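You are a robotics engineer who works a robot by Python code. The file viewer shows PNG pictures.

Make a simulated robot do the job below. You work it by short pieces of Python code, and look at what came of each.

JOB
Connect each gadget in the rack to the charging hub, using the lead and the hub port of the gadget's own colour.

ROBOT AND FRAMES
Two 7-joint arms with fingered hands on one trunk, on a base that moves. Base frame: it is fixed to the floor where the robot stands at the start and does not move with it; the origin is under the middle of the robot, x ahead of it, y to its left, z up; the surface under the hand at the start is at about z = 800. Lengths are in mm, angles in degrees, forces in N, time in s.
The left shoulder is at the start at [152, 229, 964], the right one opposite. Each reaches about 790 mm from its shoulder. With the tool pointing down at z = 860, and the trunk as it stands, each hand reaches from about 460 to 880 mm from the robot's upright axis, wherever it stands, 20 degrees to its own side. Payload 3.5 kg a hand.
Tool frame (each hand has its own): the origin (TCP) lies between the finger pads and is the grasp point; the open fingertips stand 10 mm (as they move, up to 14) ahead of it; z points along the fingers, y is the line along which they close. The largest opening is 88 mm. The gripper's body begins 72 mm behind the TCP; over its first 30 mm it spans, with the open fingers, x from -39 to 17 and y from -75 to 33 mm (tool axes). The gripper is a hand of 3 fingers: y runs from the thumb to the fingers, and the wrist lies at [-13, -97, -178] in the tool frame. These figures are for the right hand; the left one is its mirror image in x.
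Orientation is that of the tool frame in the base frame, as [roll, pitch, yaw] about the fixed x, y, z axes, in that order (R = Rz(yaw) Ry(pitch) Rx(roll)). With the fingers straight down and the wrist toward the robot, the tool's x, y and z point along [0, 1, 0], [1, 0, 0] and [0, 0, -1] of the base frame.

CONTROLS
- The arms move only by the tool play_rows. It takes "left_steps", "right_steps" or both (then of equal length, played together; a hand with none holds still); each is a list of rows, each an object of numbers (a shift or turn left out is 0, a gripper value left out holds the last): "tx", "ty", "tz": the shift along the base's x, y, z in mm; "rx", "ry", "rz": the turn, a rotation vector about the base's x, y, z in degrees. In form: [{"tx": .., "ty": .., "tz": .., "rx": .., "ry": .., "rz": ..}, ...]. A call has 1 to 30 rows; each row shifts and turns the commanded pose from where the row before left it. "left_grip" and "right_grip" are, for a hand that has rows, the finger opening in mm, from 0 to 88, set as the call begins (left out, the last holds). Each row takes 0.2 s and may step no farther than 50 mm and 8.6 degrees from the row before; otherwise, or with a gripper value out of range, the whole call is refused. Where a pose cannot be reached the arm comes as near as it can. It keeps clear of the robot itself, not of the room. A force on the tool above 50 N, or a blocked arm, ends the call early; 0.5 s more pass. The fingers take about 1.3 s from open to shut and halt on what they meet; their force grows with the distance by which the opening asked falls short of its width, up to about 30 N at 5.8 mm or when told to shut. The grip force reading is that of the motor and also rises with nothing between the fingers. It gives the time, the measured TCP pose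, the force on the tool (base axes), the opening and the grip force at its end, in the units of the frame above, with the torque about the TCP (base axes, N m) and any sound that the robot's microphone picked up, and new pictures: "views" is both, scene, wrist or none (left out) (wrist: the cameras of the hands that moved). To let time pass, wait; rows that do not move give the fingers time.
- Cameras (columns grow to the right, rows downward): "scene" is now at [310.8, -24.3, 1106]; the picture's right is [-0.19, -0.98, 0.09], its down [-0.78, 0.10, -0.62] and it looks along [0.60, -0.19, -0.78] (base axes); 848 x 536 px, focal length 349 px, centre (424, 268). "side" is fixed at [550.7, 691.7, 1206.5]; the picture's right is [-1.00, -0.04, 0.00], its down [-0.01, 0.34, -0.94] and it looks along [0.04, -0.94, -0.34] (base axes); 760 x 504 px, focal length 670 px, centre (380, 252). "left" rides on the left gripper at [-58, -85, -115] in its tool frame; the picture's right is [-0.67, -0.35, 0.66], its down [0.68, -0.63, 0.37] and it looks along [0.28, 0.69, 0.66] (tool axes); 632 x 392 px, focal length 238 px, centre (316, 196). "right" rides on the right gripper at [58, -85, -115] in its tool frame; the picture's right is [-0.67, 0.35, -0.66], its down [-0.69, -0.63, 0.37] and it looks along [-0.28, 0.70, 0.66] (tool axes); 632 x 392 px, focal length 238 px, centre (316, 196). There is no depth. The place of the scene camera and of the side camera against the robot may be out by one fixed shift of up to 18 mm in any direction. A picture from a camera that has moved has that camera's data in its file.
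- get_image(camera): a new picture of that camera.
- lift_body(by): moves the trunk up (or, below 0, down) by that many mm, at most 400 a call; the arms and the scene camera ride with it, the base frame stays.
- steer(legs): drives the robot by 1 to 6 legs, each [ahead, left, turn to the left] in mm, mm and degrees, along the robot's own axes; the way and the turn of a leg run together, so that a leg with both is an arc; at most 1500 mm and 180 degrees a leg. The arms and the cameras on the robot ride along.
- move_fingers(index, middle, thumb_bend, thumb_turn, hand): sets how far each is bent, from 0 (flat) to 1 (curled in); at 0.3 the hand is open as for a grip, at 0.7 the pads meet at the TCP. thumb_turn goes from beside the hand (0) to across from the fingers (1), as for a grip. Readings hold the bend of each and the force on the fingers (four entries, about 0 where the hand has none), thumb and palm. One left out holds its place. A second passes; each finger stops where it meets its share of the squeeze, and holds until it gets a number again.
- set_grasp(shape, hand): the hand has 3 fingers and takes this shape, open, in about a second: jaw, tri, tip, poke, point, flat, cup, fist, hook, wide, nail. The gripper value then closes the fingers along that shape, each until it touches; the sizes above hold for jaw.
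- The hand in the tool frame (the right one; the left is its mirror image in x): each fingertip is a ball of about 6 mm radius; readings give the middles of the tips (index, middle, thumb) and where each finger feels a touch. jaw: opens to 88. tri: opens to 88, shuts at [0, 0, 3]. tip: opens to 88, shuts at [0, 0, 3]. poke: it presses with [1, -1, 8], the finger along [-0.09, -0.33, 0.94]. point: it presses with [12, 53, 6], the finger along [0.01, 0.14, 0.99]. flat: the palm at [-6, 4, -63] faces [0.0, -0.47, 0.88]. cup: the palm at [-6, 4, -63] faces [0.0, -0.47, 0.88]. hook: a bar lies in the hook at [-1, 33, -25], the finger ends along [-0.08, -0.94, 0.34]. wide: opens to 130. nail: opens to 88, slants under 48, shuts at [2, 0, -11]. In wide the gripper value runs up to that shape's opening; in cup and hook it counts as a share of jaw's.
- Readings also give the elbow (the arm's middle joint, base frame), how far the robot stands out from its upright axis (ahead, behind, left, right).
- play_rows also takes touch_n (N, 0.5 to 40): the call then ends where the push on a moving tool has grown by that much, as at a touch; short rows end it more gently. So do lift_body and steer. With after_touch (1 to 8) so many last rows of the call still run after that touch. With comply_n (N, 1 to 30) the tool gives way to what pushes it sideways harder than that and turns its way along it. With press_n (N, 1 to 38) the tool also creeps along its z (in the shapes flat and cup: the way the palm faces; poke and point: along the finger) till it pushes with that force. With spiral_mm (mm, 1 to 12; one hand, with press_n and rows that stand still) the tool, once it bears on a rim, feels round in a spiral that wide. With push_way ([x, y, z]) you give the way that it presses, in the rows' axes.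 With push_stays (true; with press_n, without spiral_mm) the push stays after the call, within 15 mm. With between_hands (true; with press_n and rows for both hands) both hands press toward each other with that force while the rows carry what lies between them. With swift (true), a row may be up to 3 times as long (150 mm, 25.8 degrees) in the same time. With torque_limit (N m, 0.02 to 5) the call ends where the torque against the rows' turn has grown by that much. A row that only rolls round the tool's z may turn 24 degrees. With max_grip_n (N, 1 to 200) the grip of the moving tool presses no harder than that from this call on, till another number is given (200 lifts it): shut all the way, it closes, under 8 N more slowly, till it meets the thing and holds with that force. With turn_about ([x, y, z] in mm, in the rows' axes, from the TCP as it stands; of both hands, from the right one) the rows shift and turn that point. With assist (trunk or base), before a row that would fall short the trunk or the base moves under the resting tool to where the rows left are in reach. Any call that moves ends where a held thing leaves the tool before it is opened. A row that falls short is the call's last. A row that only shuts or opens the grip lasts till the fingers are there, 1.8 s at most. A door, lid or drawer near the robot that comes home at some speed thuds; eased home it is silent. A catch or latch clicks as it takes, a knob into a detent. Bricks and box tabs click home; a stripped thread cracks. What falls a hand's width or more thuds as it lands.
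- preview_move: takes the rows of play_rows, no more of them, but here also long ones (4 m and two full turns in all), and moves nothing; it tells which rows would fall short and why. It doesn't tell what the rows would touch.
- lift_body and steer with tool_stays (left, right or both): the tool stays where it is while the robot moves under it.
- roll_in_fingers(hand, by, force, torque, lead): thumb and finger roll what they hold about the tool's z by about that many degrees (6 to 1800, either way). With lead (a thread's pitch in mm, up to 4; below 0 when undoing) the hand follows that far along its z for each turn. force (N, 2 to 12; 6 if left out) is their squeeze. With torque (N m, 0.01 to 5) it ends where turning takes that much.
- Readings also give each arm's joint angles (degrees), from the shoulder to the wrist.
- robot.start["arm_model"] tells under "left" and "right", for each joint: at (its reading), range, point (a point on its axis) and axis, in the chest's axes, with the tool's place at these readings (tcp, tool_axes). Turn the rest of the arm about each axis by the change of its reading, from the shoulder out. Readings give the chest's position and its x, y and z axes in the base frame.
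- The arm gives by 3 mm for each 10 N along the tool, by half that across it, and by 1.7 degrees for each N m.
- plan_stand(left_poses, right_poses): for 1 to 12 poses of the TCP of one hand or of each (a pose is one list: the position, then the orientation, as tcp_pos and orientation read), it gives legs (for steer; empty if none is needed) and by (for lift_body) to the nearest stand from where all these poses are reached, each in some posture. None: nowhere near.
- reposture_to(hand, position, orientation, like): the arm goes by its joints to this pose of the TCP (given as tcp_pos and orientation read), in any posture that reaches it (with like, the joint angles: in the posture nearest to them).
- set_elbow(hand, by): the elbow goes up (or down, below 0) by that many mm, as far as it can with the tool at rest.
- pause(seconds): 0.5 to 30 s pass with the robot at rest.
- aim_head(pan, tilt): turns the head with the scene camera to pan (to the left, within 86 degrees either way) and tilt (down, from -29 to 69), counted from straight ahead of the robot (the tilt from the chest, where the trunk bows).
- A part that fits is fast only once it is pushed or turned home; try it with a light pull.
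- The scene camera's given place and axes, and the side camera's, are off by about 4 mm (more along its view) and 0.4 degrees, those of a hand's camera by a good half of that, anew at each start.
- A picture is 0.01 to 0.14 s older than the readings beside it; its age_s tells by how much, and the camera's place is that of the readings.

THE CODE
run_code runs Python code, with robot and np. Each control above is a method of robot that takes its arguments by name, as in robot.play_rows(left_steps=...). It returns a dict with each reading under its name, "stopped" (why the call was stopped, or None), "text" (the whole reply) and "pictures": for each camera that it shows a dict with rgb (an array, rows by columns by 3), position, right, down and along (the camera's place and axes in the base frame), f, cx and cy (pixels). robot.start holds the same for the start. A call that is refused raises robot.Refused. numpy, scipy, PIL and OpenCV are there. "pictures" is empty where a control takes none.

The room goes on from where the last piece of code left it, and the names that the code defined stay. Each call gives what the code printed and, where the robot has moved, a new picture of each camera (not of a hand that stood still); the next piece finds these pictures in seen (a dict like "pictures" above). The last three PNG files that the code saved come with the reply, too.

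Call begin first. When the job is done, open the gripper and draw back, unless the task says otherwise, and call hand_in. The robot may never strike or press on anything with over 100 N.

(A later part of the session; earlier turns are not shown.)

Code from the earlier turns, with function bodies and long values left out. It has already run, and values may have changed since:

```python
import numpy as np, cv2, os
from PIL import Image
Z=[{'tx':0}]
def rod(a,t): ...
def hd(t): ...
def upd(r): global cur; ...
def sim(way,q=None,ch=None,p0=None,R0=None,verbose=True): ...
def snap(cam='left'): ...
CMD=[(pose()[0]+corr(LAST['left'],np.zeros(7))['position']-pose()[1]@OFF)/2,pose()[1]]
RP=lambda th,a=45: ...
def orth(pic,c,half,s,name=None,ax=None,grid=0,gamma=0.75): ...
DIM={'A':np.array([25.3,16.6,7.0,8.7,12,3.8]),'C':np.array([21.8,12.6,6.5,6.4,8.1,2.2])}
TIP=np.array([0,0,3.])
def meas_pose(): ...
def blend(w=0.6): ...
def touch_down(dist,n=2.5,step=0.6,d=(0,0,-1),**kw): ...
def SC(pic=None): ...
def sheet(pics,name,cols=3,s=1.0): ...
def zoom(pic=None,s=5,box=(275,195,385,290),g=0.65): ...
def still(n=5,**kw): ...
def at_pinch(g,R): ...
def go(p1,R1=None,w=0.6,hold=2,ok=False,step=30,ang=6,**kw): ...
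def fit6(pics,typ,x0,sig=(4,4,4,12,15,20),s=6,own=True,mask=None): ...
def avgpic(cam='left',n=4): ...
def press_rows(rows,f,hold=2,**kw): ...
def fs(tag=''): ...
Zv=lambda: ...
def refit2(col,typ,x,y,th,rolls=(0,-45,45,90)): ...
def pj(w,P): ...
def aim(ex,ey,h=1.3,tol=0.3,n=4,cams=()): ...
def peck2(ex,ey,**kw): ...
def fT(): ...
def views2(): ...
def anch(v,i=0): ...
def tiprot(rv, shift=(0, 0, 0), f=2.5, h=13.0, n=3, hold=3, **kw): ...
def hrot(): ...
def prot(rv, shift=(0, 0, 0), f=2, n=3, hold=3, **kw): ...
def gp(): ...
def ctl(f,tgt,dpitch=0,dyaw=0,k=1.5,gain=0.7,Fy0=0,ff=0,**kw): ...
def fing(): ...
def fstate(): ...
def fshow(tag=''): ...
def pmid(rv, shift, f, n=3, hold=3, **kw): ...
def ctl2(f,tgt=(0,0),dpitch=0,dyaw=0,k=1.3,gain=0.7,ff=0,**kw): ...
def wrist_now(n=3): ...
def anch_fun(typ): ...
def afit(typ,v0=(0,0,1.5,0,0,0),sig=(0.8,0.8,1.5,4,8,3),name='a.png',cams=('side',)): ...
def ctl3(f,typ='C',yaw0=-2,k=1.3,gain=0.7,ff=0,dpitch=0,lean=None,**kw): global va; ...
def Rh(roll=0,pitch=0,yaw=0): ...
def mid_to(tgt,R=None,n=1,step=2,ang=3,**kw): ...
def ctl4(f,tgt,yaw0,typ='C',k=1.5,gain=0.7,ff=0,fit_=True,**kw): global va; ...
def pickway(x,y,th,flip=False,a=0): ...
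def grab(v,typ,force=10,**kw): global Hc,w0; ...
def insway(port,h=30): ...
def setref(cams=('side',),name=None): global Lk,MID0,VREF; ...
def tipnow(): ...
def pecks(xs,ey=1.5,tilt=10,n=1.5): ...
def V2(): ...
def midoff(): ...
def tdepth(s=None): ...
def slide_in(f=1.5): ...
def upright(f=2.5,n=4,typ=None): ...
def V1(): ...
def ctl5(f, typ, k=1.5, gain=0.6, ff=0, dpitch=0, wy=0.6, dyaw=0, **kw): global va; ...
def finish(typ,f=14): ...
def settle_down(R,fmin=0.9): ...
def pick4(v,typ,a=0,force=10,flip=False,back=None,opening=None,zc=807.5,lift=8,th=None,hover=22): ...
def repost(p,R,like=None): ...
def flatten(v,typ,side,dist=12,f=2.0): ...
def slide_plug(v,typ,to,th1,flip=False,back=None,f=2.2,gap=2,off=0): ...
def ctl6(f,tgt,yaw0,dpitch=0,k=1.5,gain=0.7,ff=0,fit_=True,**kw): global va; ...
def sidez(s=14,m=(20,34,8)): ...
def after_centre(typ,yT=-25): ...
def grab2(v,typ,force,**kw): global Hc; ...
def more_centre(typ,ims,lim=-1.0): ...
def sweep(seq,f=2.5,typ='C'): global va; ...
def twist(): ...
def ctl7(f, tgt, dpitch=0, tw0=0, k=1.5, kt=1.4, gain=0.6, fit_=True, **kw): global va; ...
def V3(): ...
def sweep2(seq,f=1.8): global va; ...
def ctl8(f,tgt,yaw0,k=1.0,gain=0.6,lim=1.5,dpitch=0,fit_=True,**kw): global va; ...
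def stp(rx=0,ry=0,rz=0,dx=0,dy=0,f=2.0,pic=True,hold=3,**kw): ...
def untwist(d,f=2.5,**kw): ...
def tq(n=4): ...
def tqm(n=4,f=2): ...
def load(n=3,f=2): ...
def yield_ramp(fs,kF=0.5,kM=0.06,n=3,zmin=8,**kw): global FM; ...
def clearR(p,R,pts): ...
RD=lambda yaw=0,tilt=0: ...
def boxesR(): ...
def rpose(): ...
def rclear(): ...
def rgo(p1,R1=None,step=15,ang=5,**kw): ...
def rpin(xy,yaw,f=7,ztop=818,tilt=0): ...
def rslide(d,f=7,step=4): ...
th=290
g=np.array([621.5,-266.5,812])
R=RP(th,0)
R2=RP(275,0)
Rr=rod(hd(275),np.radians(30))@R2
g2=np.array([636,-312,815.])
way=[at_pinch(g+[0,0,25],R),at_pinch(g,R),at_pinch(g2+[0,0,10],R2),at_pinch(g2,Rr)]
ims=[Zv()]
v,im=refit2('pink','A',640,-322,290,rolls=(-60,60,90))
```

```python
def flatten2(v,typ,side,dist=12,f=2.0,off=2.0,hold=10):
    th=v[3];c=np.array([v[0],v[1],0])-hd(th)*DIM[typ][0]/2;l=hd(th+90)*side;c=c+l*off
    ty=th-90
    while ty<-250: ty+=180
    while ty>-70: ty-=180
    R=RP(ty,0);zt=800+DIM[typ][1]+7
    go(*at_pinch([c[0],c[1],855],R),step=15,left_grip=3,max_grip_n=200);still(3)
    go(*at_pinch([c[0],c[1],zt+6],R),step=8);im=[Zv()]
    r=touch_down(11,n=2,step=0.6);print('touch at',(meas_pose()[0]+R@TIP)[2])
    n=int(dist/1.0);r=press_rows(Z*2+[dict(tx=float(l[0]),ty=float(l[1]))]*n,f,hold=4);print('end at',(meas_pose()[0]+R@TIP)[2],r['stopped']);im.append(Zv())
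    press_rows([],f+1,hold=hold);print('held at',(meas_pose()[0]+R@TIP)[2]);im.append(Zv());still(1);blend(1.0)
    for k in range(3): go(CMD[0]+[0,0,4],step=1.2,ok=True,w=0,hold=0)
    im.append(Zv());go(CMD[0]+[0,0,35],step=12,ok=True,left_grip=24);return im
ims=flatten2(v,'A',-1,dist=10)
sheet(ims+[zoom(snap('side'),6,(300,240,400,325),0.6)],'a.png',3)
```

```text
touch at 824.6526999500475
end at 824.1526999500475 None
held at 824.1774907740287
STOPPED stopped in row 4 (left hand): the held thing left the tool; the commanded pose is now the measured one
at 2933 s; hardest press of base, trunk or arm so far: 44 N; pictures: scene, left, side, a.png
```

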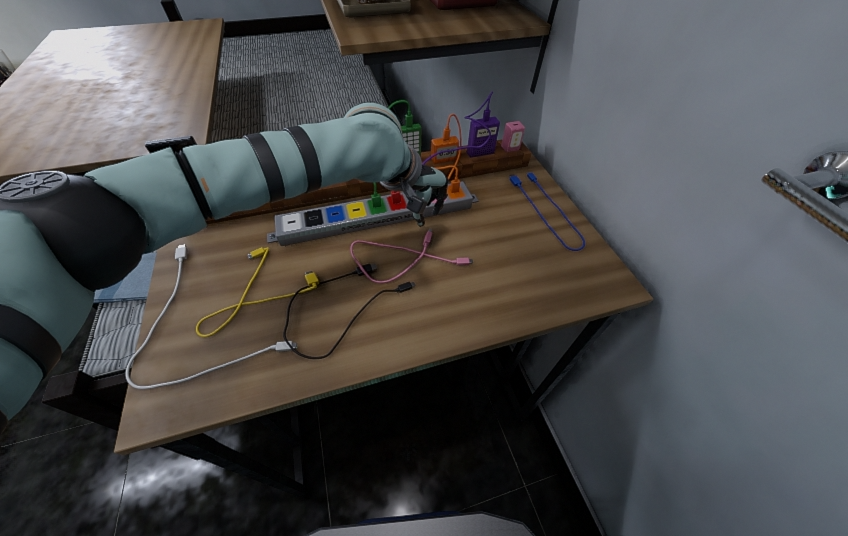

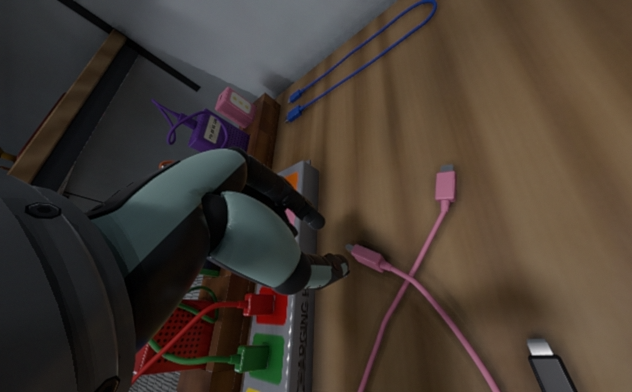

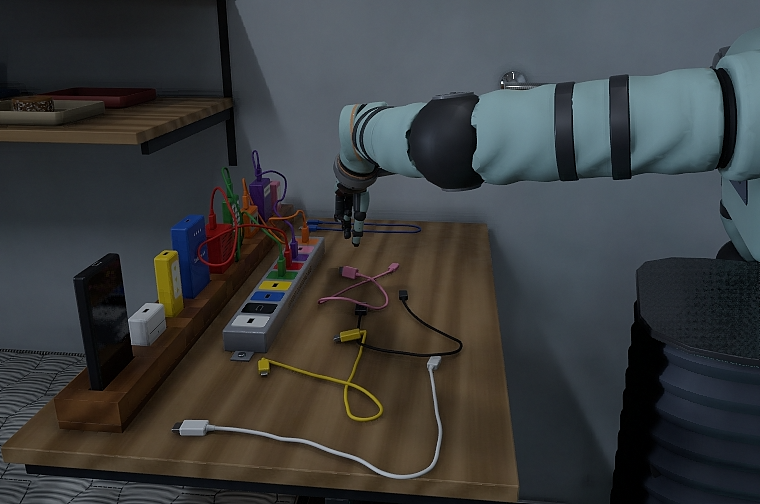

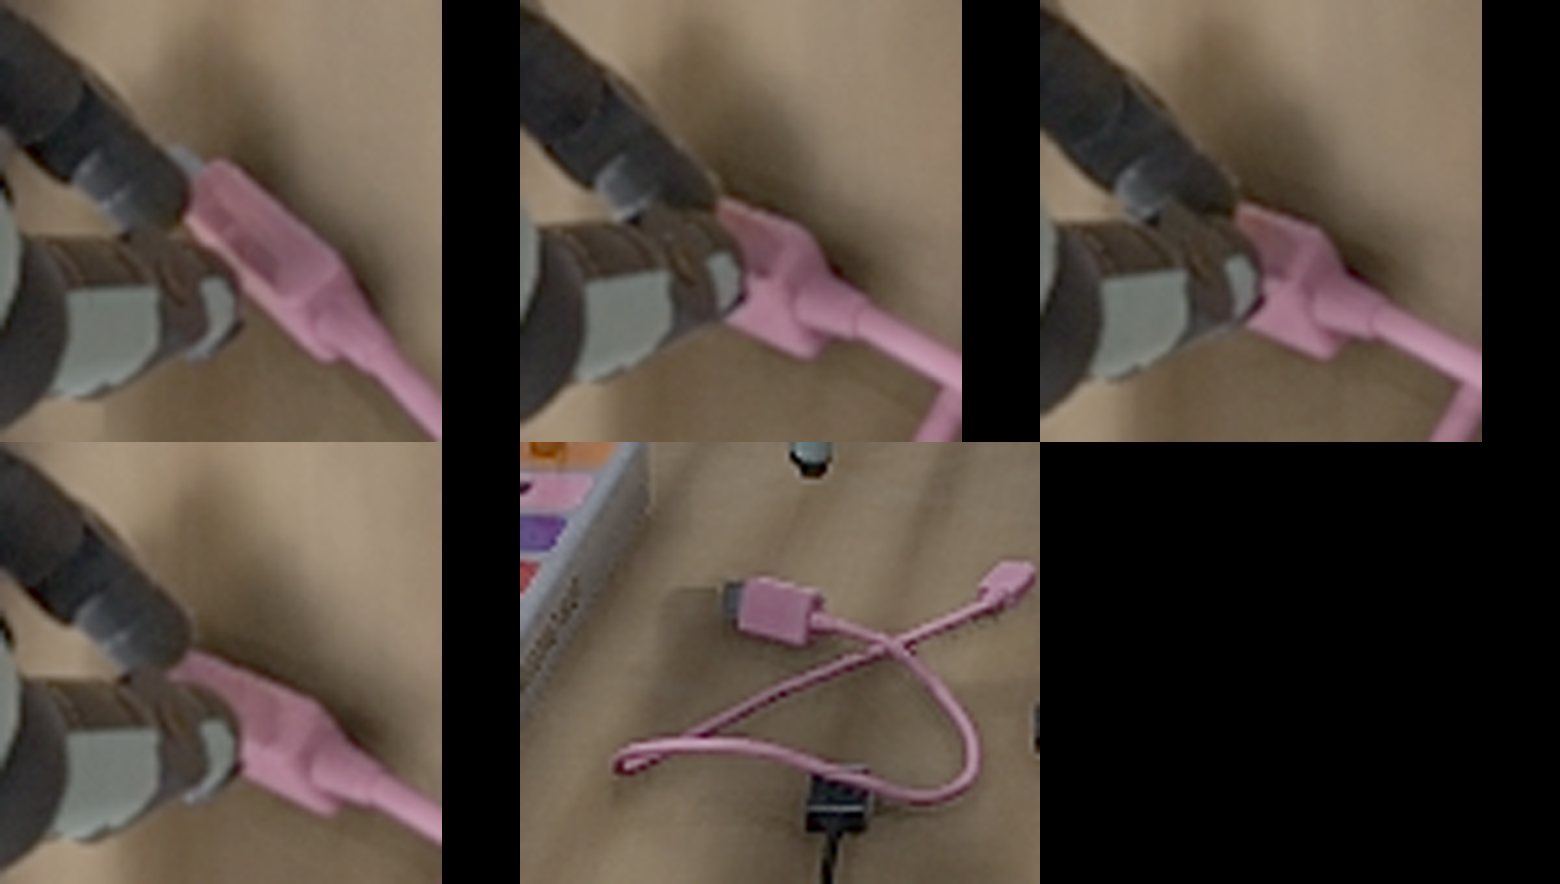

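```python
go(*at_pinch([615,-270,860],RP(285,0)),left_grip=22)
v,im=refit2('pink','A',640,-318,318,rolls=(90,-70,70));print(v);sheet(im,'a.png',3)
R3=RP(178,5);Rr=rod(hd(178),np.radians(-45))@R3
sim([at_pinch([630,-310,812],RP(298,0)),at_pinch([660,-230,870],RP(260,0)),at_pinch([668,-100,880],RP(215,0)),at_pinch([672,45,840],R3),at_pinch([672,50,818],Rr)])
```

```text
detect 0.61 [ 643.6 -319. ] 313
  roll0 90 iou 0.757 [ 642.5 -316.3  809.6  314.4   11.5  105.2]
  roll0 -70 iou 0.791 [ 642.2 -316.2  810.8  325.7   -1.5  -72.3]
  roll0 70 iou 0.578 [ 643.4 -315.2  812.3  315.7    8.9   80.5]
[ 642.19 -316.2   810.75  325.67   -1.52  -72.34]
   [ 630. -310.  815.] q [ 96. -17. -85.   6.  83. -91. 122.] err 5.2 elb [ 385. -103. 1062.] (18.0, 'table', 'h12')
   [ 660. -230.  873.] q [ 98.  -8.   8.   5.   7. -82.  62.] err 68.3 elb [ 424.  -77. 1110.] (18.0, 'table', 'h12')
   [ 668. -100.  883.] q [ 91.  16.   8.   5.  62. -93. -16.] err 103.3 elb [ 490.   35. 1111.] (18.0, 'table', 'h12')
   [672.26  44.99 842.99] q [  80.   32.    8.    5.   94. -122.  -51.] err 103.3 elb [ 502.  132. 1076.] (18.0, 'table', 'h12')
   [672.19  47.88 820.11] q [  85.   18.  -12.    5.   61. -116.  -31.] err 103.3 elb [ 488.   42. 1074.] (-0.2, 'table', 'h12')
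at 2937 s; hardest press of base, trunk or arm so far: 44 N; pictures: scene, left, side, a.png
```

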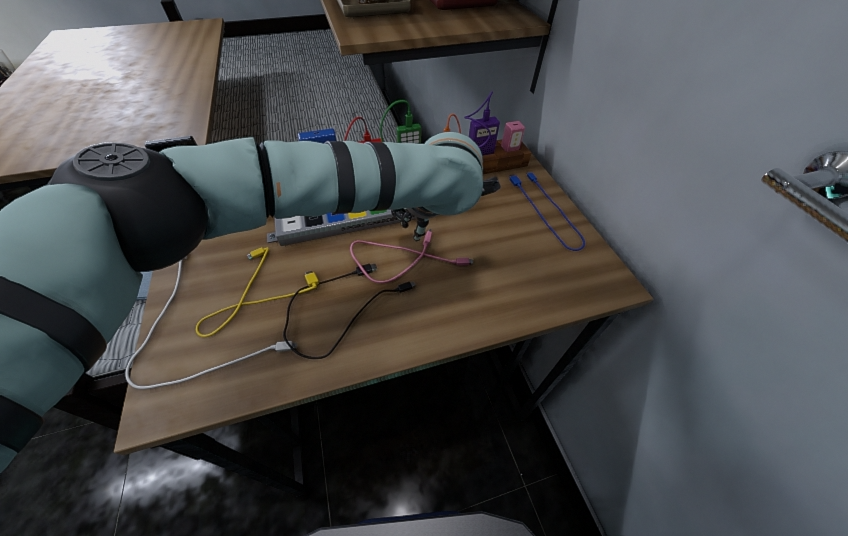

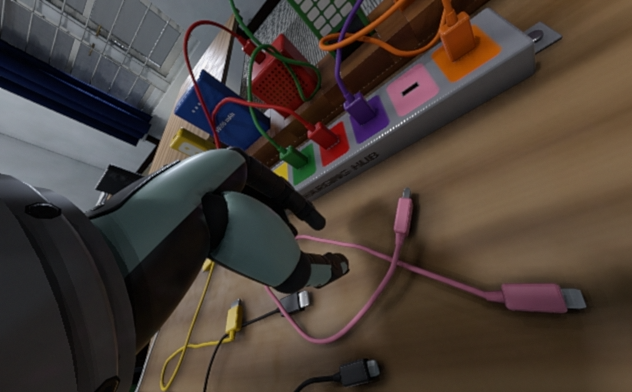

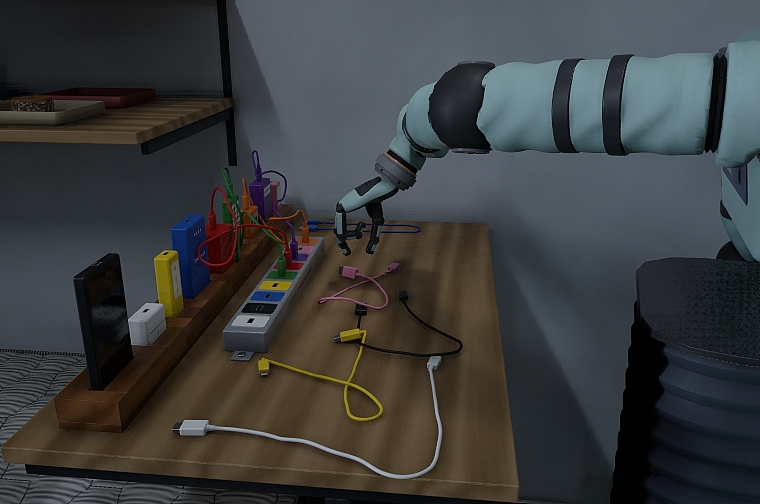

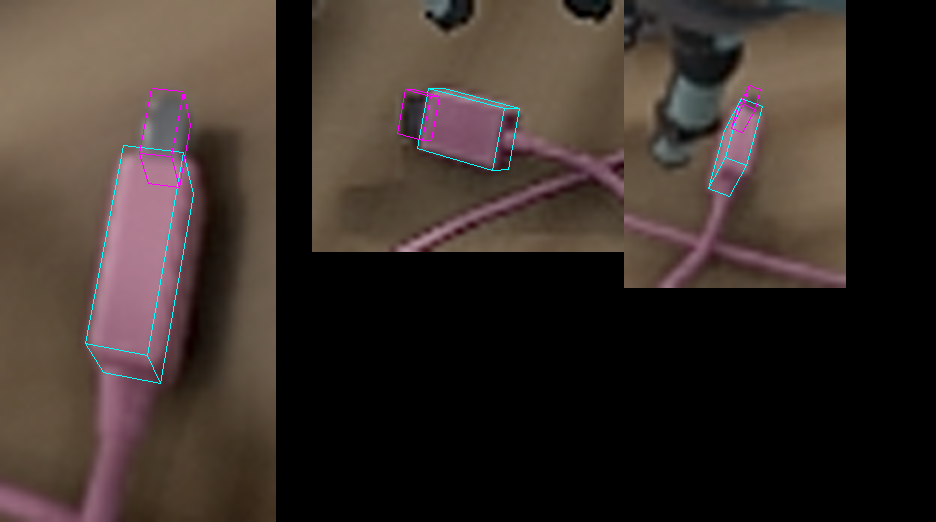

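```python
import inspect
print(DIM, TIP)
pics=[avgpic('scene',2),avgpic('side',2),avgpic('left',2)]
a=orth(SC(pics[0]),[620,-170,803],(200,330),1.6,grid=50)
Image.fromarray(a).save('a.png')
Image.fromarray(pics[1]['rgb']).resize((1330,882)).save('b.png')
Image.fromarray(pics[2]['rgb']).resize((1264,784)).save('c.png')
```

```text
{'A': array([25.3, 16.6,  7. ,  8.7, 12. ,  3.8]), 'C': array([21.8, 12.6,  6.5,  6.4,  8.1,  2.2]), 'Cf': array([21.8,  6.5, 12.6,  6.4,  2.2,  8.1]), 'Af': array([25.3,  7. , 16.6,  8.7,  3.8, 12. ])} [0. 0. 3.]
at 2937 s; hardest press of base, trunk or arm so far: 44 N; pictures: a.png, b.png, c.png
```

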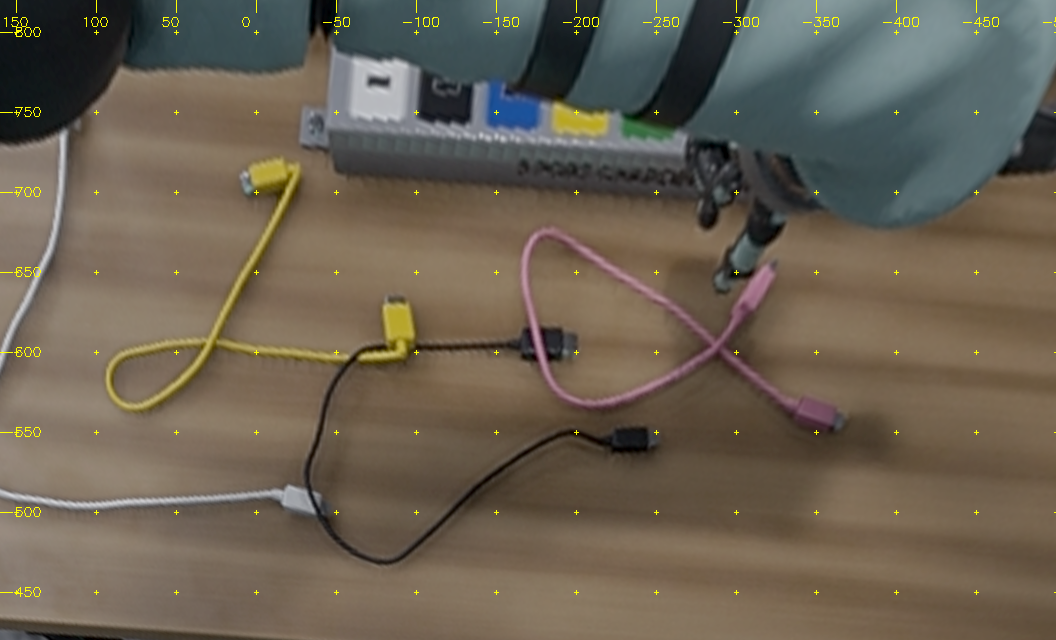

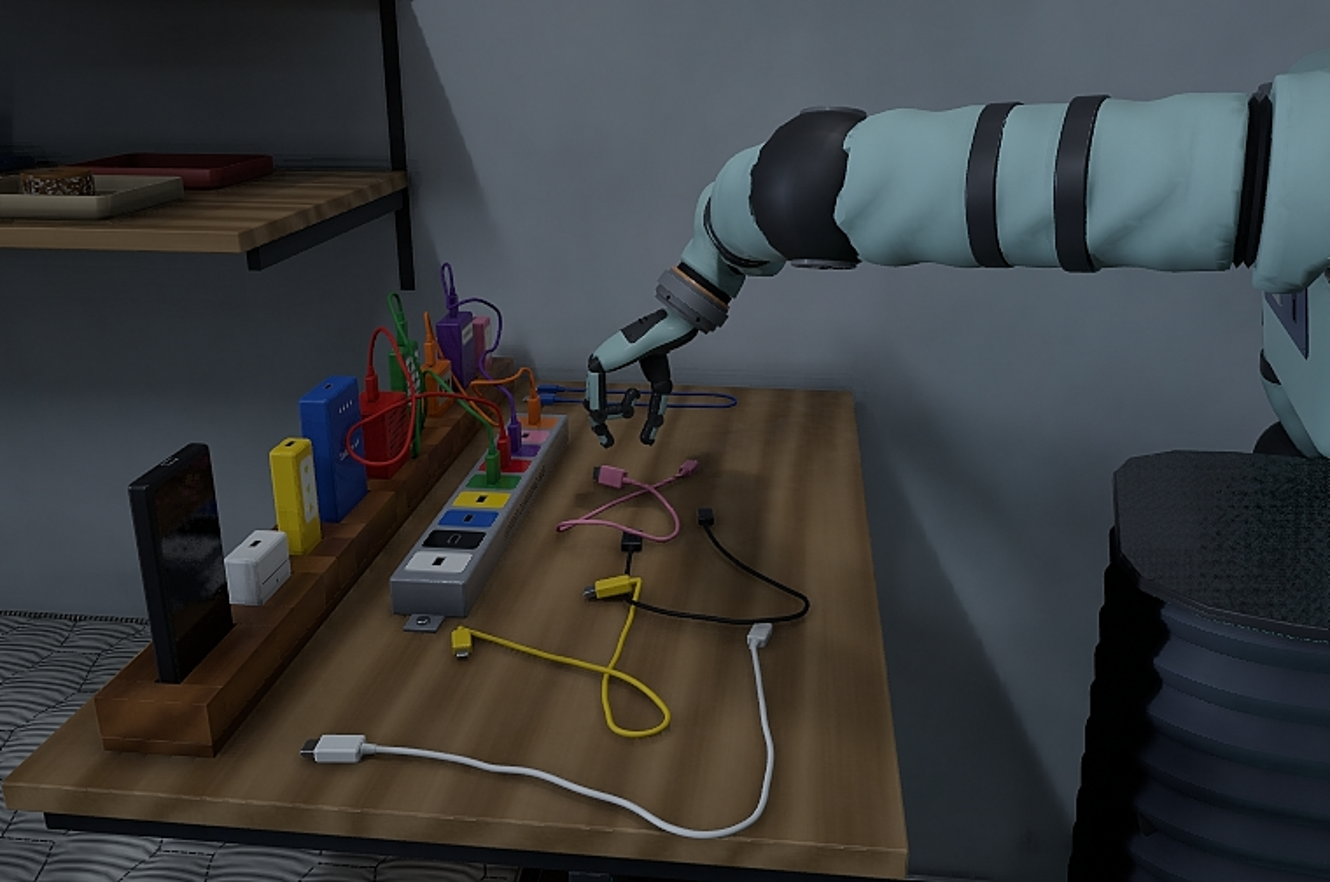

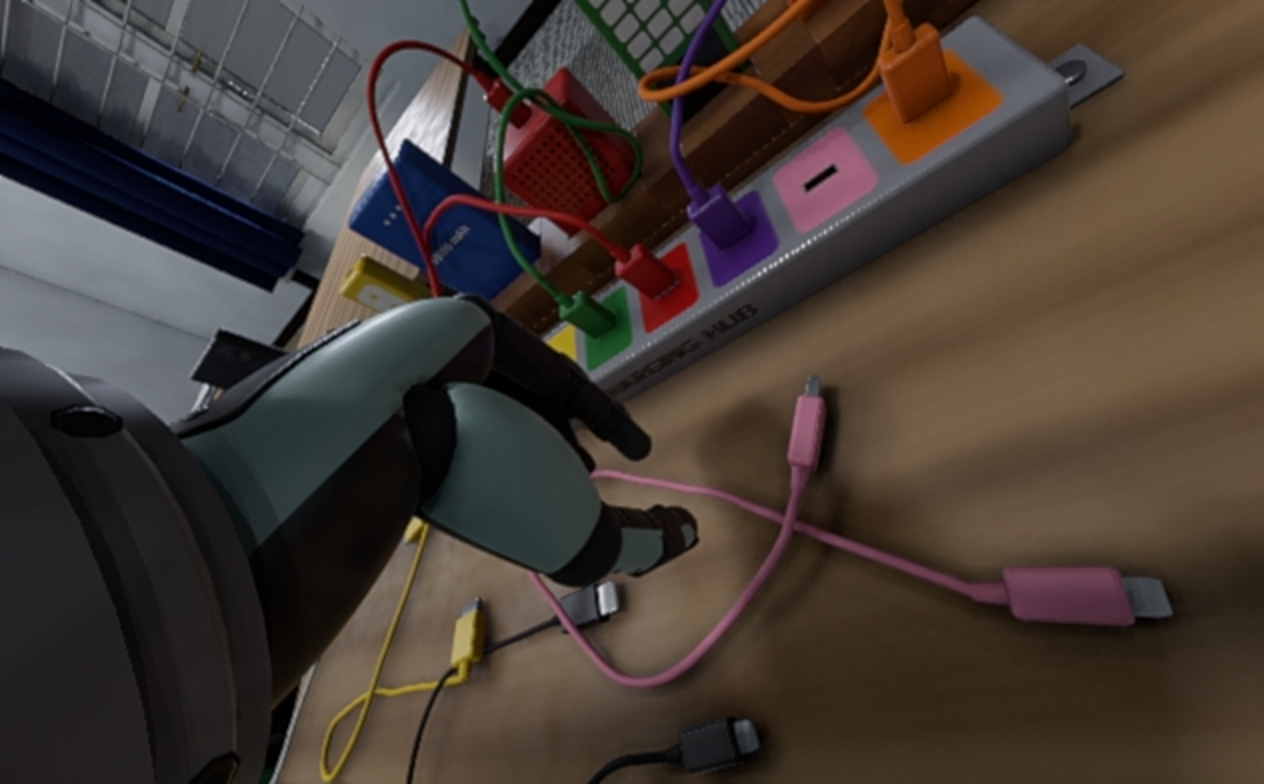

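```python
g=np.array([632.5,-308,810.5]);R=RP(287,0)
way=[at_pinch(g+[0,0,30],R),at_pinch(g,R),at_pinch(g+[0,0,30],R),at_pinch([660,-230,870],RP(260,0)),at_pinch([668,-100,880],RP(215,0)),at_pinch([672,45,840],RP(178,0))]
print(sim(way,verbose=False)[1:])
go(*way[0],left_grip=22,max_grip_n=200,step=15)
im=[Zv()]
go(*at_pinch(g+[0,0,14],R),step=5,w=0.4);im.append(Zv())
sheet(im,'a.png',2);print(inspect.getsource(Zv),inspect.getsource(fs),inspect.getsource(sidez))
```

```text
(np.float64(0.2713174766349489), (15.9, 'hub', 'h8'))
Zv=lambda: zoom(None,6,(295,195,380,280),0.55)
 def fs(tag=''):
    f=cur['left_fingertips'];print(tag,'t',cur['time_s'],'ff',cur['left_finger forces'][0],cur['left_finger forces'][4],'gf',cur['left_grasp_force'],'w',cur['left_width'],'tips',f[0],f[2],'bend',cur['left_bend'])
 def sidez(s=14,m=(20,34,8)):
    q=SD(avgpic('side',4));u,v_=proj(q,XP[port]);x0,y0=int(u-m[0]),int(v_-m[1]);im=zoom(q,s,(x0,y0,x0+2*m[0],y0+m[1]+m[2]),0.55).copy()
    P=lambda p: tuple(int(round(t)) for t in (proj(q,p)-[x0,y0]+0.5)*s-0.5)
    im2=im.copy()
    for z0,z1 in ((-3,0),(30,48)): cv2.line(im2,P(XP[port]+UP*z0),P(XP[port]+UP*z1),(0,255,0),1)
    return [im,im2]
at 2940 s; hardest press of base, trunk or arm so far: 44 N; pictures: scene, left, side, a.png
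```

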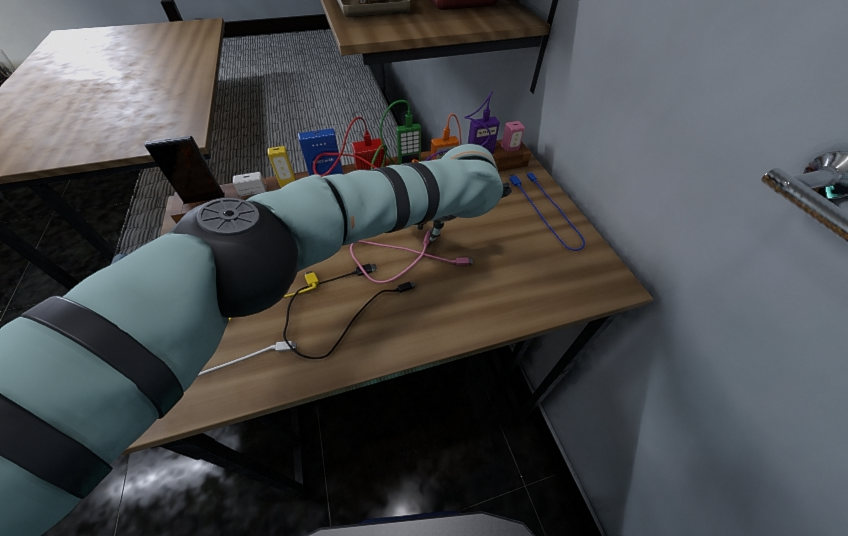

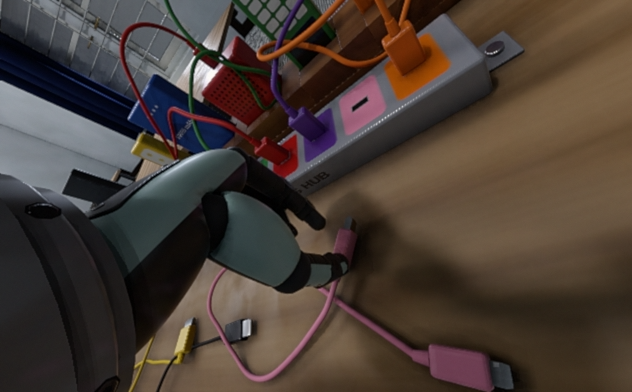

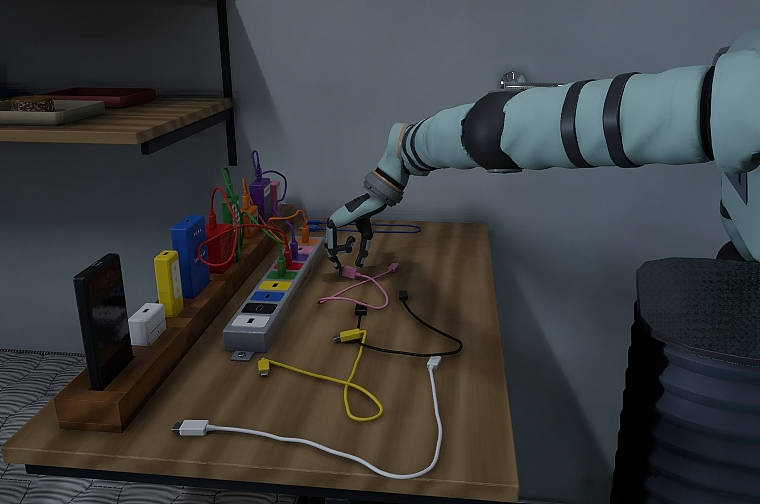

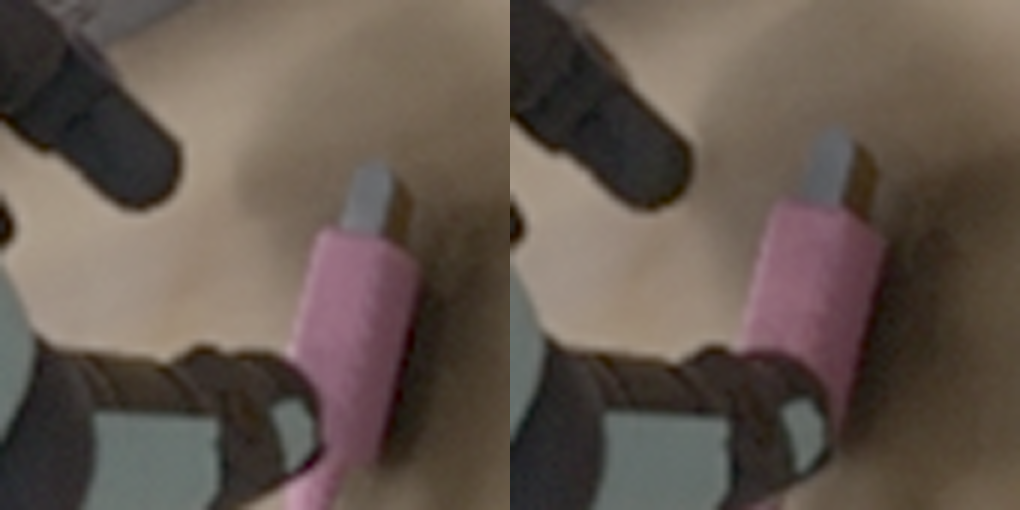

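```python
r=touch_down(14,n=2,step=0.8);print(r['stopped'],(meas_pose()[0]+R@TIP).round(1));im=[Zv()]
still(10,left_grip=0,max_grip_n=7);fs('shut');im.append(Zv());blend(0.7)
go(CMD[0]+[0,0,14],step=4);fs('lift');im.append(Zv())
sheet(im,'a.png',3)
```

```text
stopped in row 10 (left hand): the force on the tool changed by as much as was asked; the commanded pose now lies on the row's line, as far along as the tool got [ 633.1 -308.6  820.5]
shut t 2946.2 ff 0.0 0.1 gf 7.2 w 0.0 tips [-2.2, 2.1, 2.8] [0.3, -4.6, 3.1] bend [0.7, 0.97, 0.7, 1.0]
lift t 2947.8 ff 0.0 0.0 gf 7.0 w 0.0 tips [-2.1, 3.1, 3.3] [1.7, -3.8, 2.8] bend [0.69, 0.99, 0.7, 1.0]
at 2948 s; hardest press of base, trunk or arm so far: 44 N; pictures: scene, left, side, a.png
```

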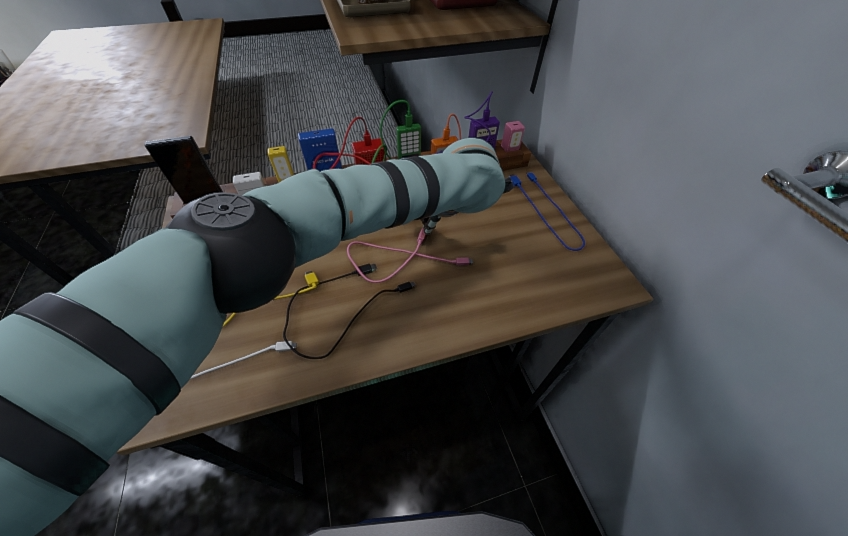

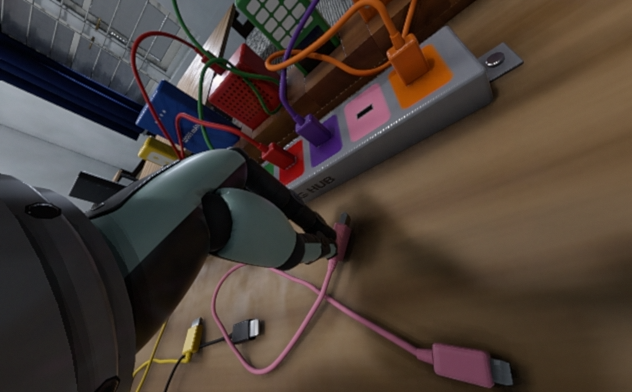

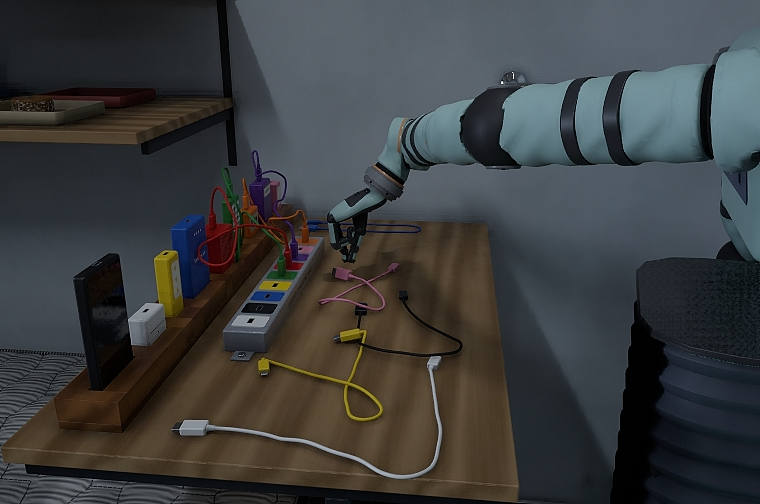

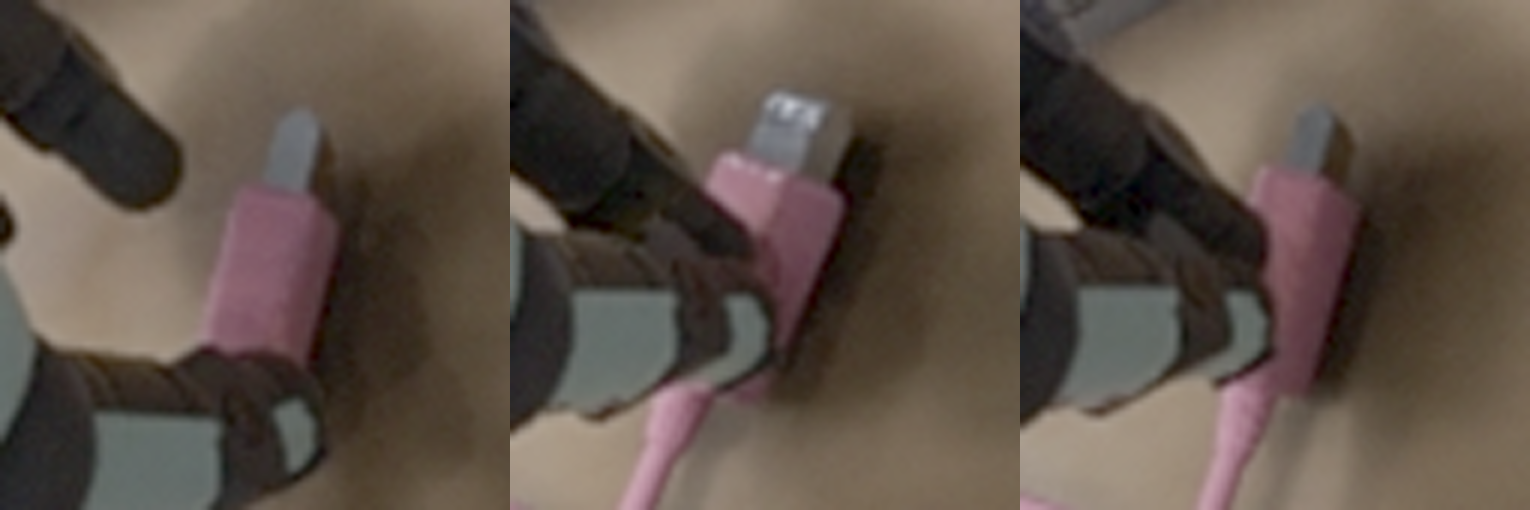

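```python
go(*at_pinch([622,-275,850],R),left_grip=30,max_grip_n=200,step=12)
v,im=refit2('pink','A',650,-314,325,rolls=(60,90,-60))
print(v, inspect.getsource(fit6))
sheet(im,'a.png',3) if isinstance(im,list) else None
```

```text
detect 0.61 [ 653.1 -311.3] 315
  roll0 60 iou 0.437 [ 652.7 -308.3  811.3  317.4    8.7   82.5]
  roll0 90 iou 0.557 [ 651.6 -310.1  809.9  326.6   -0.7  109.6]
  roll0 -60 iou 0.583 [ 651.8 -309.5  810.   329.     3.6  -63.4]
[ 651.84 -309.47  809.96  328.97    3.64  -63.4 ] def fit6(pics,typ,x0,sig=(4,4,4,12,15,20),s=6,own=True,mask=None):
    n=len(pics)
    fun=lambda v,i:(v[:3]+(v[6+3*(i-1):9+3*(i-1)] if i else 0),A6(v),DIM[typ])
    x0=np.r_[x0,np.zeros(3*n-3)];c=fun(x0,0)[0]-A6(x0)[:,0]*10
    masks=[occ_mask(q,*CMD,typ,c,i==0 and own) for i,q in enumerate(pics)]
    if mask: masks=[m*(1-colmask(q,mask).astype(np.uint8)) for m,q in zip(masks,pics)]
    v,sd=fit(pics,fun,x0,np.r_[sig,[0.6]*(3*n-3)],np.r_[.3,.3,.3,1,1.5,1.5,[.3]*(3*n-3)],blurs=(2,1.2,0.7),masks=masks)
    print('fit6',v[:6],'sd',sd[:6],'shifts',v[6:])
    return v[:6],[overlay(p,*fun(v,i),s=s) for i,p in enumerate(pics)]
at 2950 s; hardest press of base, trunk or arm so far: 44 N; pictures: scene, left, side, a.png
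```

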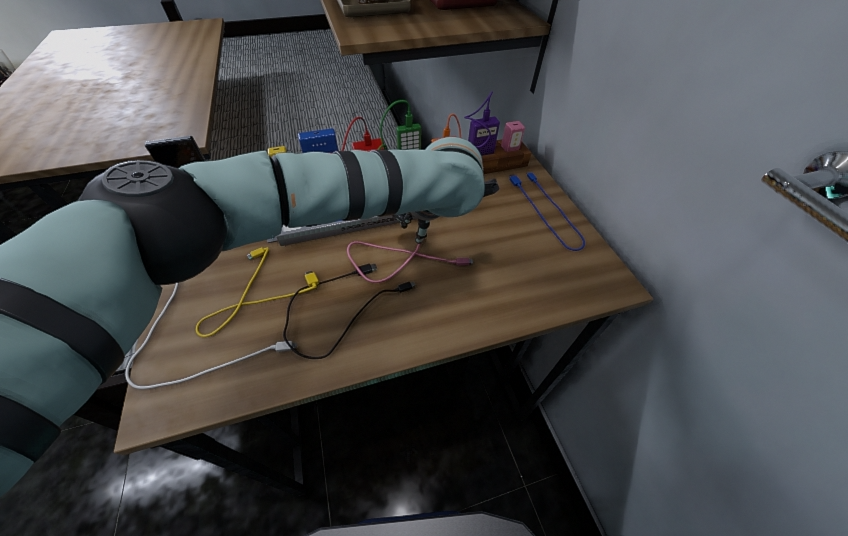

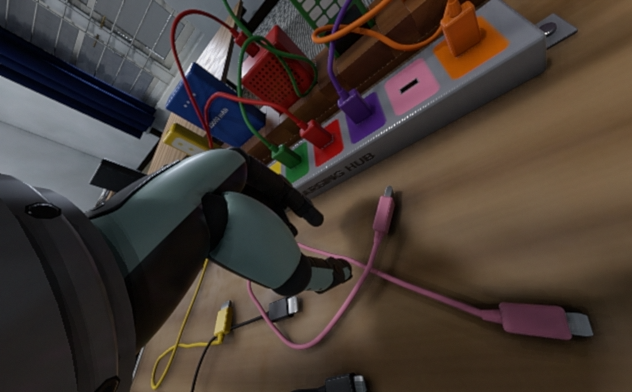

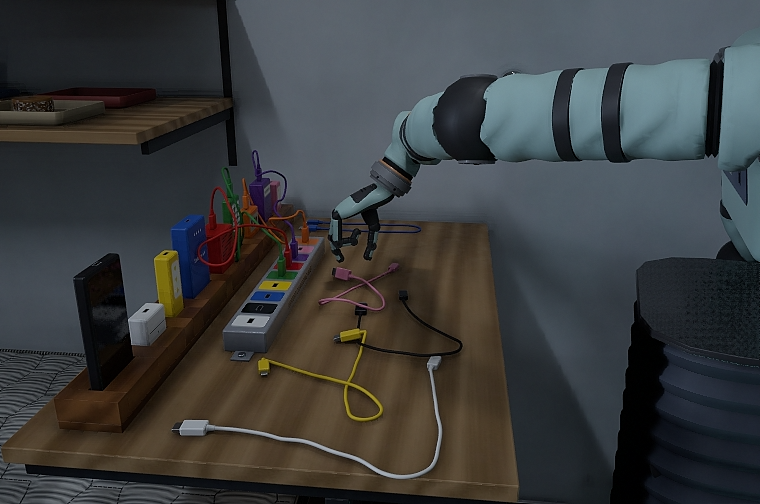

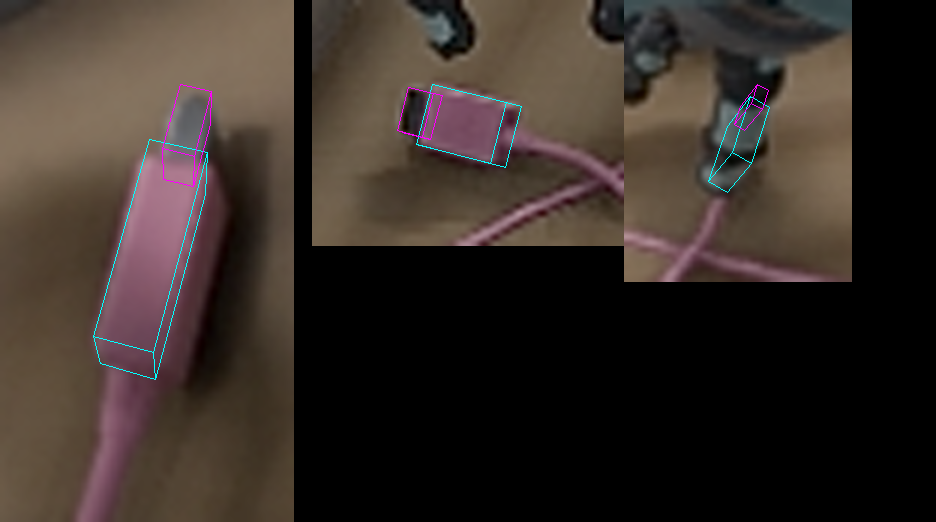

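```python
g=np.array([640.0,-304.0,810.0]);R=RP(286,0)
go(*at_pinch(g+[0,0,30],R),left_grip=26,step=12)
go(*at_pinch(g+[0,0,14],R),step=5,w=0.4);im=[Zv()];print(cur['left_mean force'],cur['left_joint angles'])
r=touch_down(14,n=2.5,step=0.8);print(r['stopped'],(meas_pose()[0]+R@TIP).round(1),cur['left_ft_force'],cur['left_finger forces'],cur['left_joint angles']);im.append(Zv())
still(3);print(cur['left_mean force'],cur['left_finger forces'],(meas_pose()[0]+R@TIP).round(1))
sheet(im,'a.png',3)
```

```text
[0.2, 0.19, -0.19] [94.9, 0.6, -84.8, 38.5, 81.9, -94.3, 125.9]
None [ 640.4 -304.4  810. ] [0.0, -0.5, -0.4] [0.1, 0.1, 0.0, 0.0, 0.1, 0.1] [93.6, -1.2, -85.3, 35.3, 80.2, -91.9, 124.5]
[0.02, -0.22, -0.1] [0.1, 0.1, 0.0, 0.0, 0.1, 0.0] [ 640.4 -304.1  810. ]
at 2957 s; hardest press of base, trunk or arm so far: 44 N; pictures: scene, left, side, a.png
```

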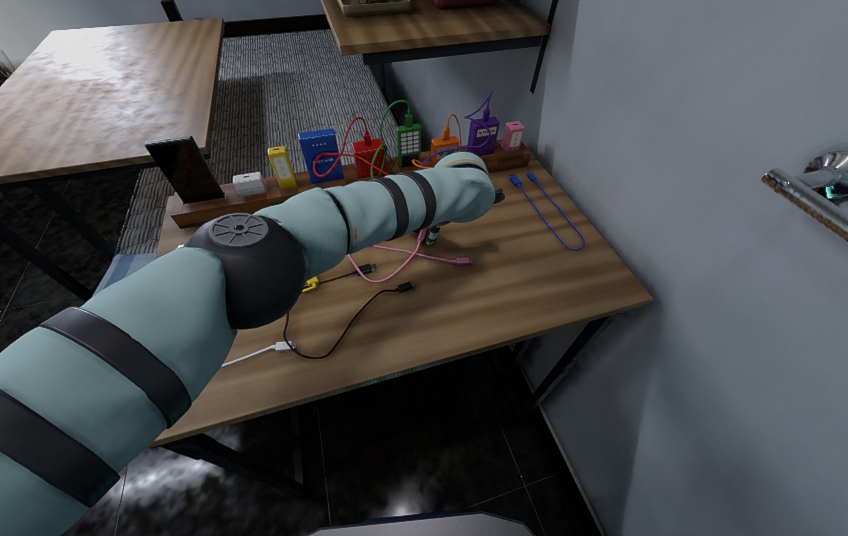

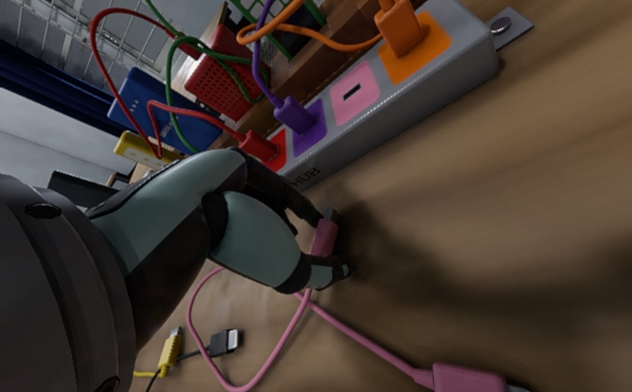

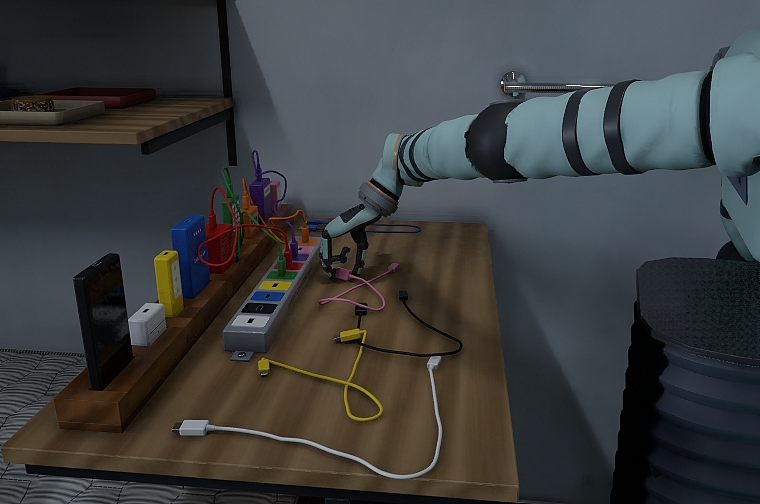

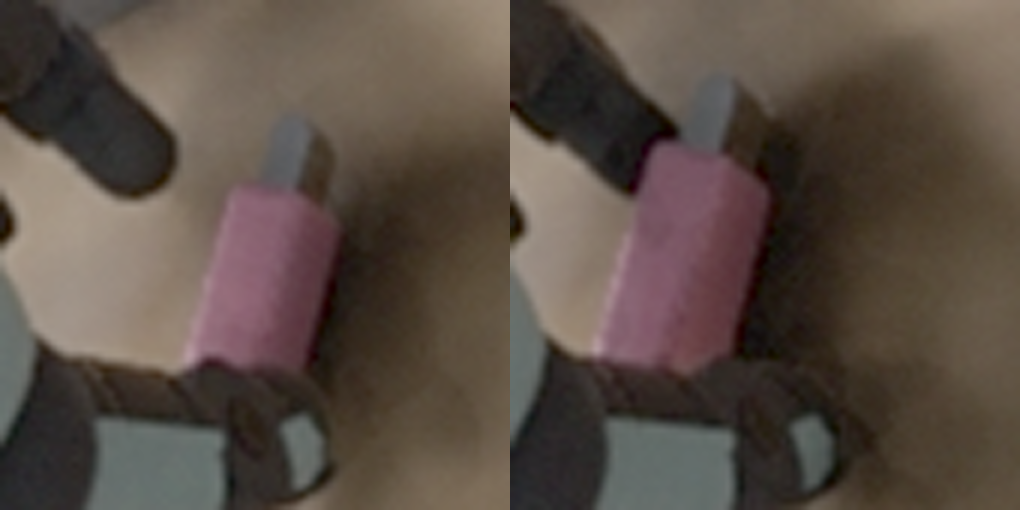

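```python
still(12,left_grip=0,max_grip_n=7);fs('shut');im=[Zv()];blend(0.7)
go(CMD[0]+[0,0,14],step=4);fs('lift');im.append(Zv())
sheet(im,'a.png',3)
```

```text
shut t 2960.4 ff 5.8 6.0 gf 7.3 w 7.8 tips [-0.3, 8.5, 2.6] [1.0, -9.1, 1.5] bend [0.68, 1.0, 0.67, 1.0]
lift t 2961.7 ff 5.8 5.9 gf 6.7 w 7.9 tips [-0.3, 8.5, 2.6] [1.0, -9.1, 1.5] bend [0.68, 1.0, 0.67, 1.0]
at 2962 s; hardest press of base, trunk or arm so far: 44 N; pictures: scene, left, side, a.png
```

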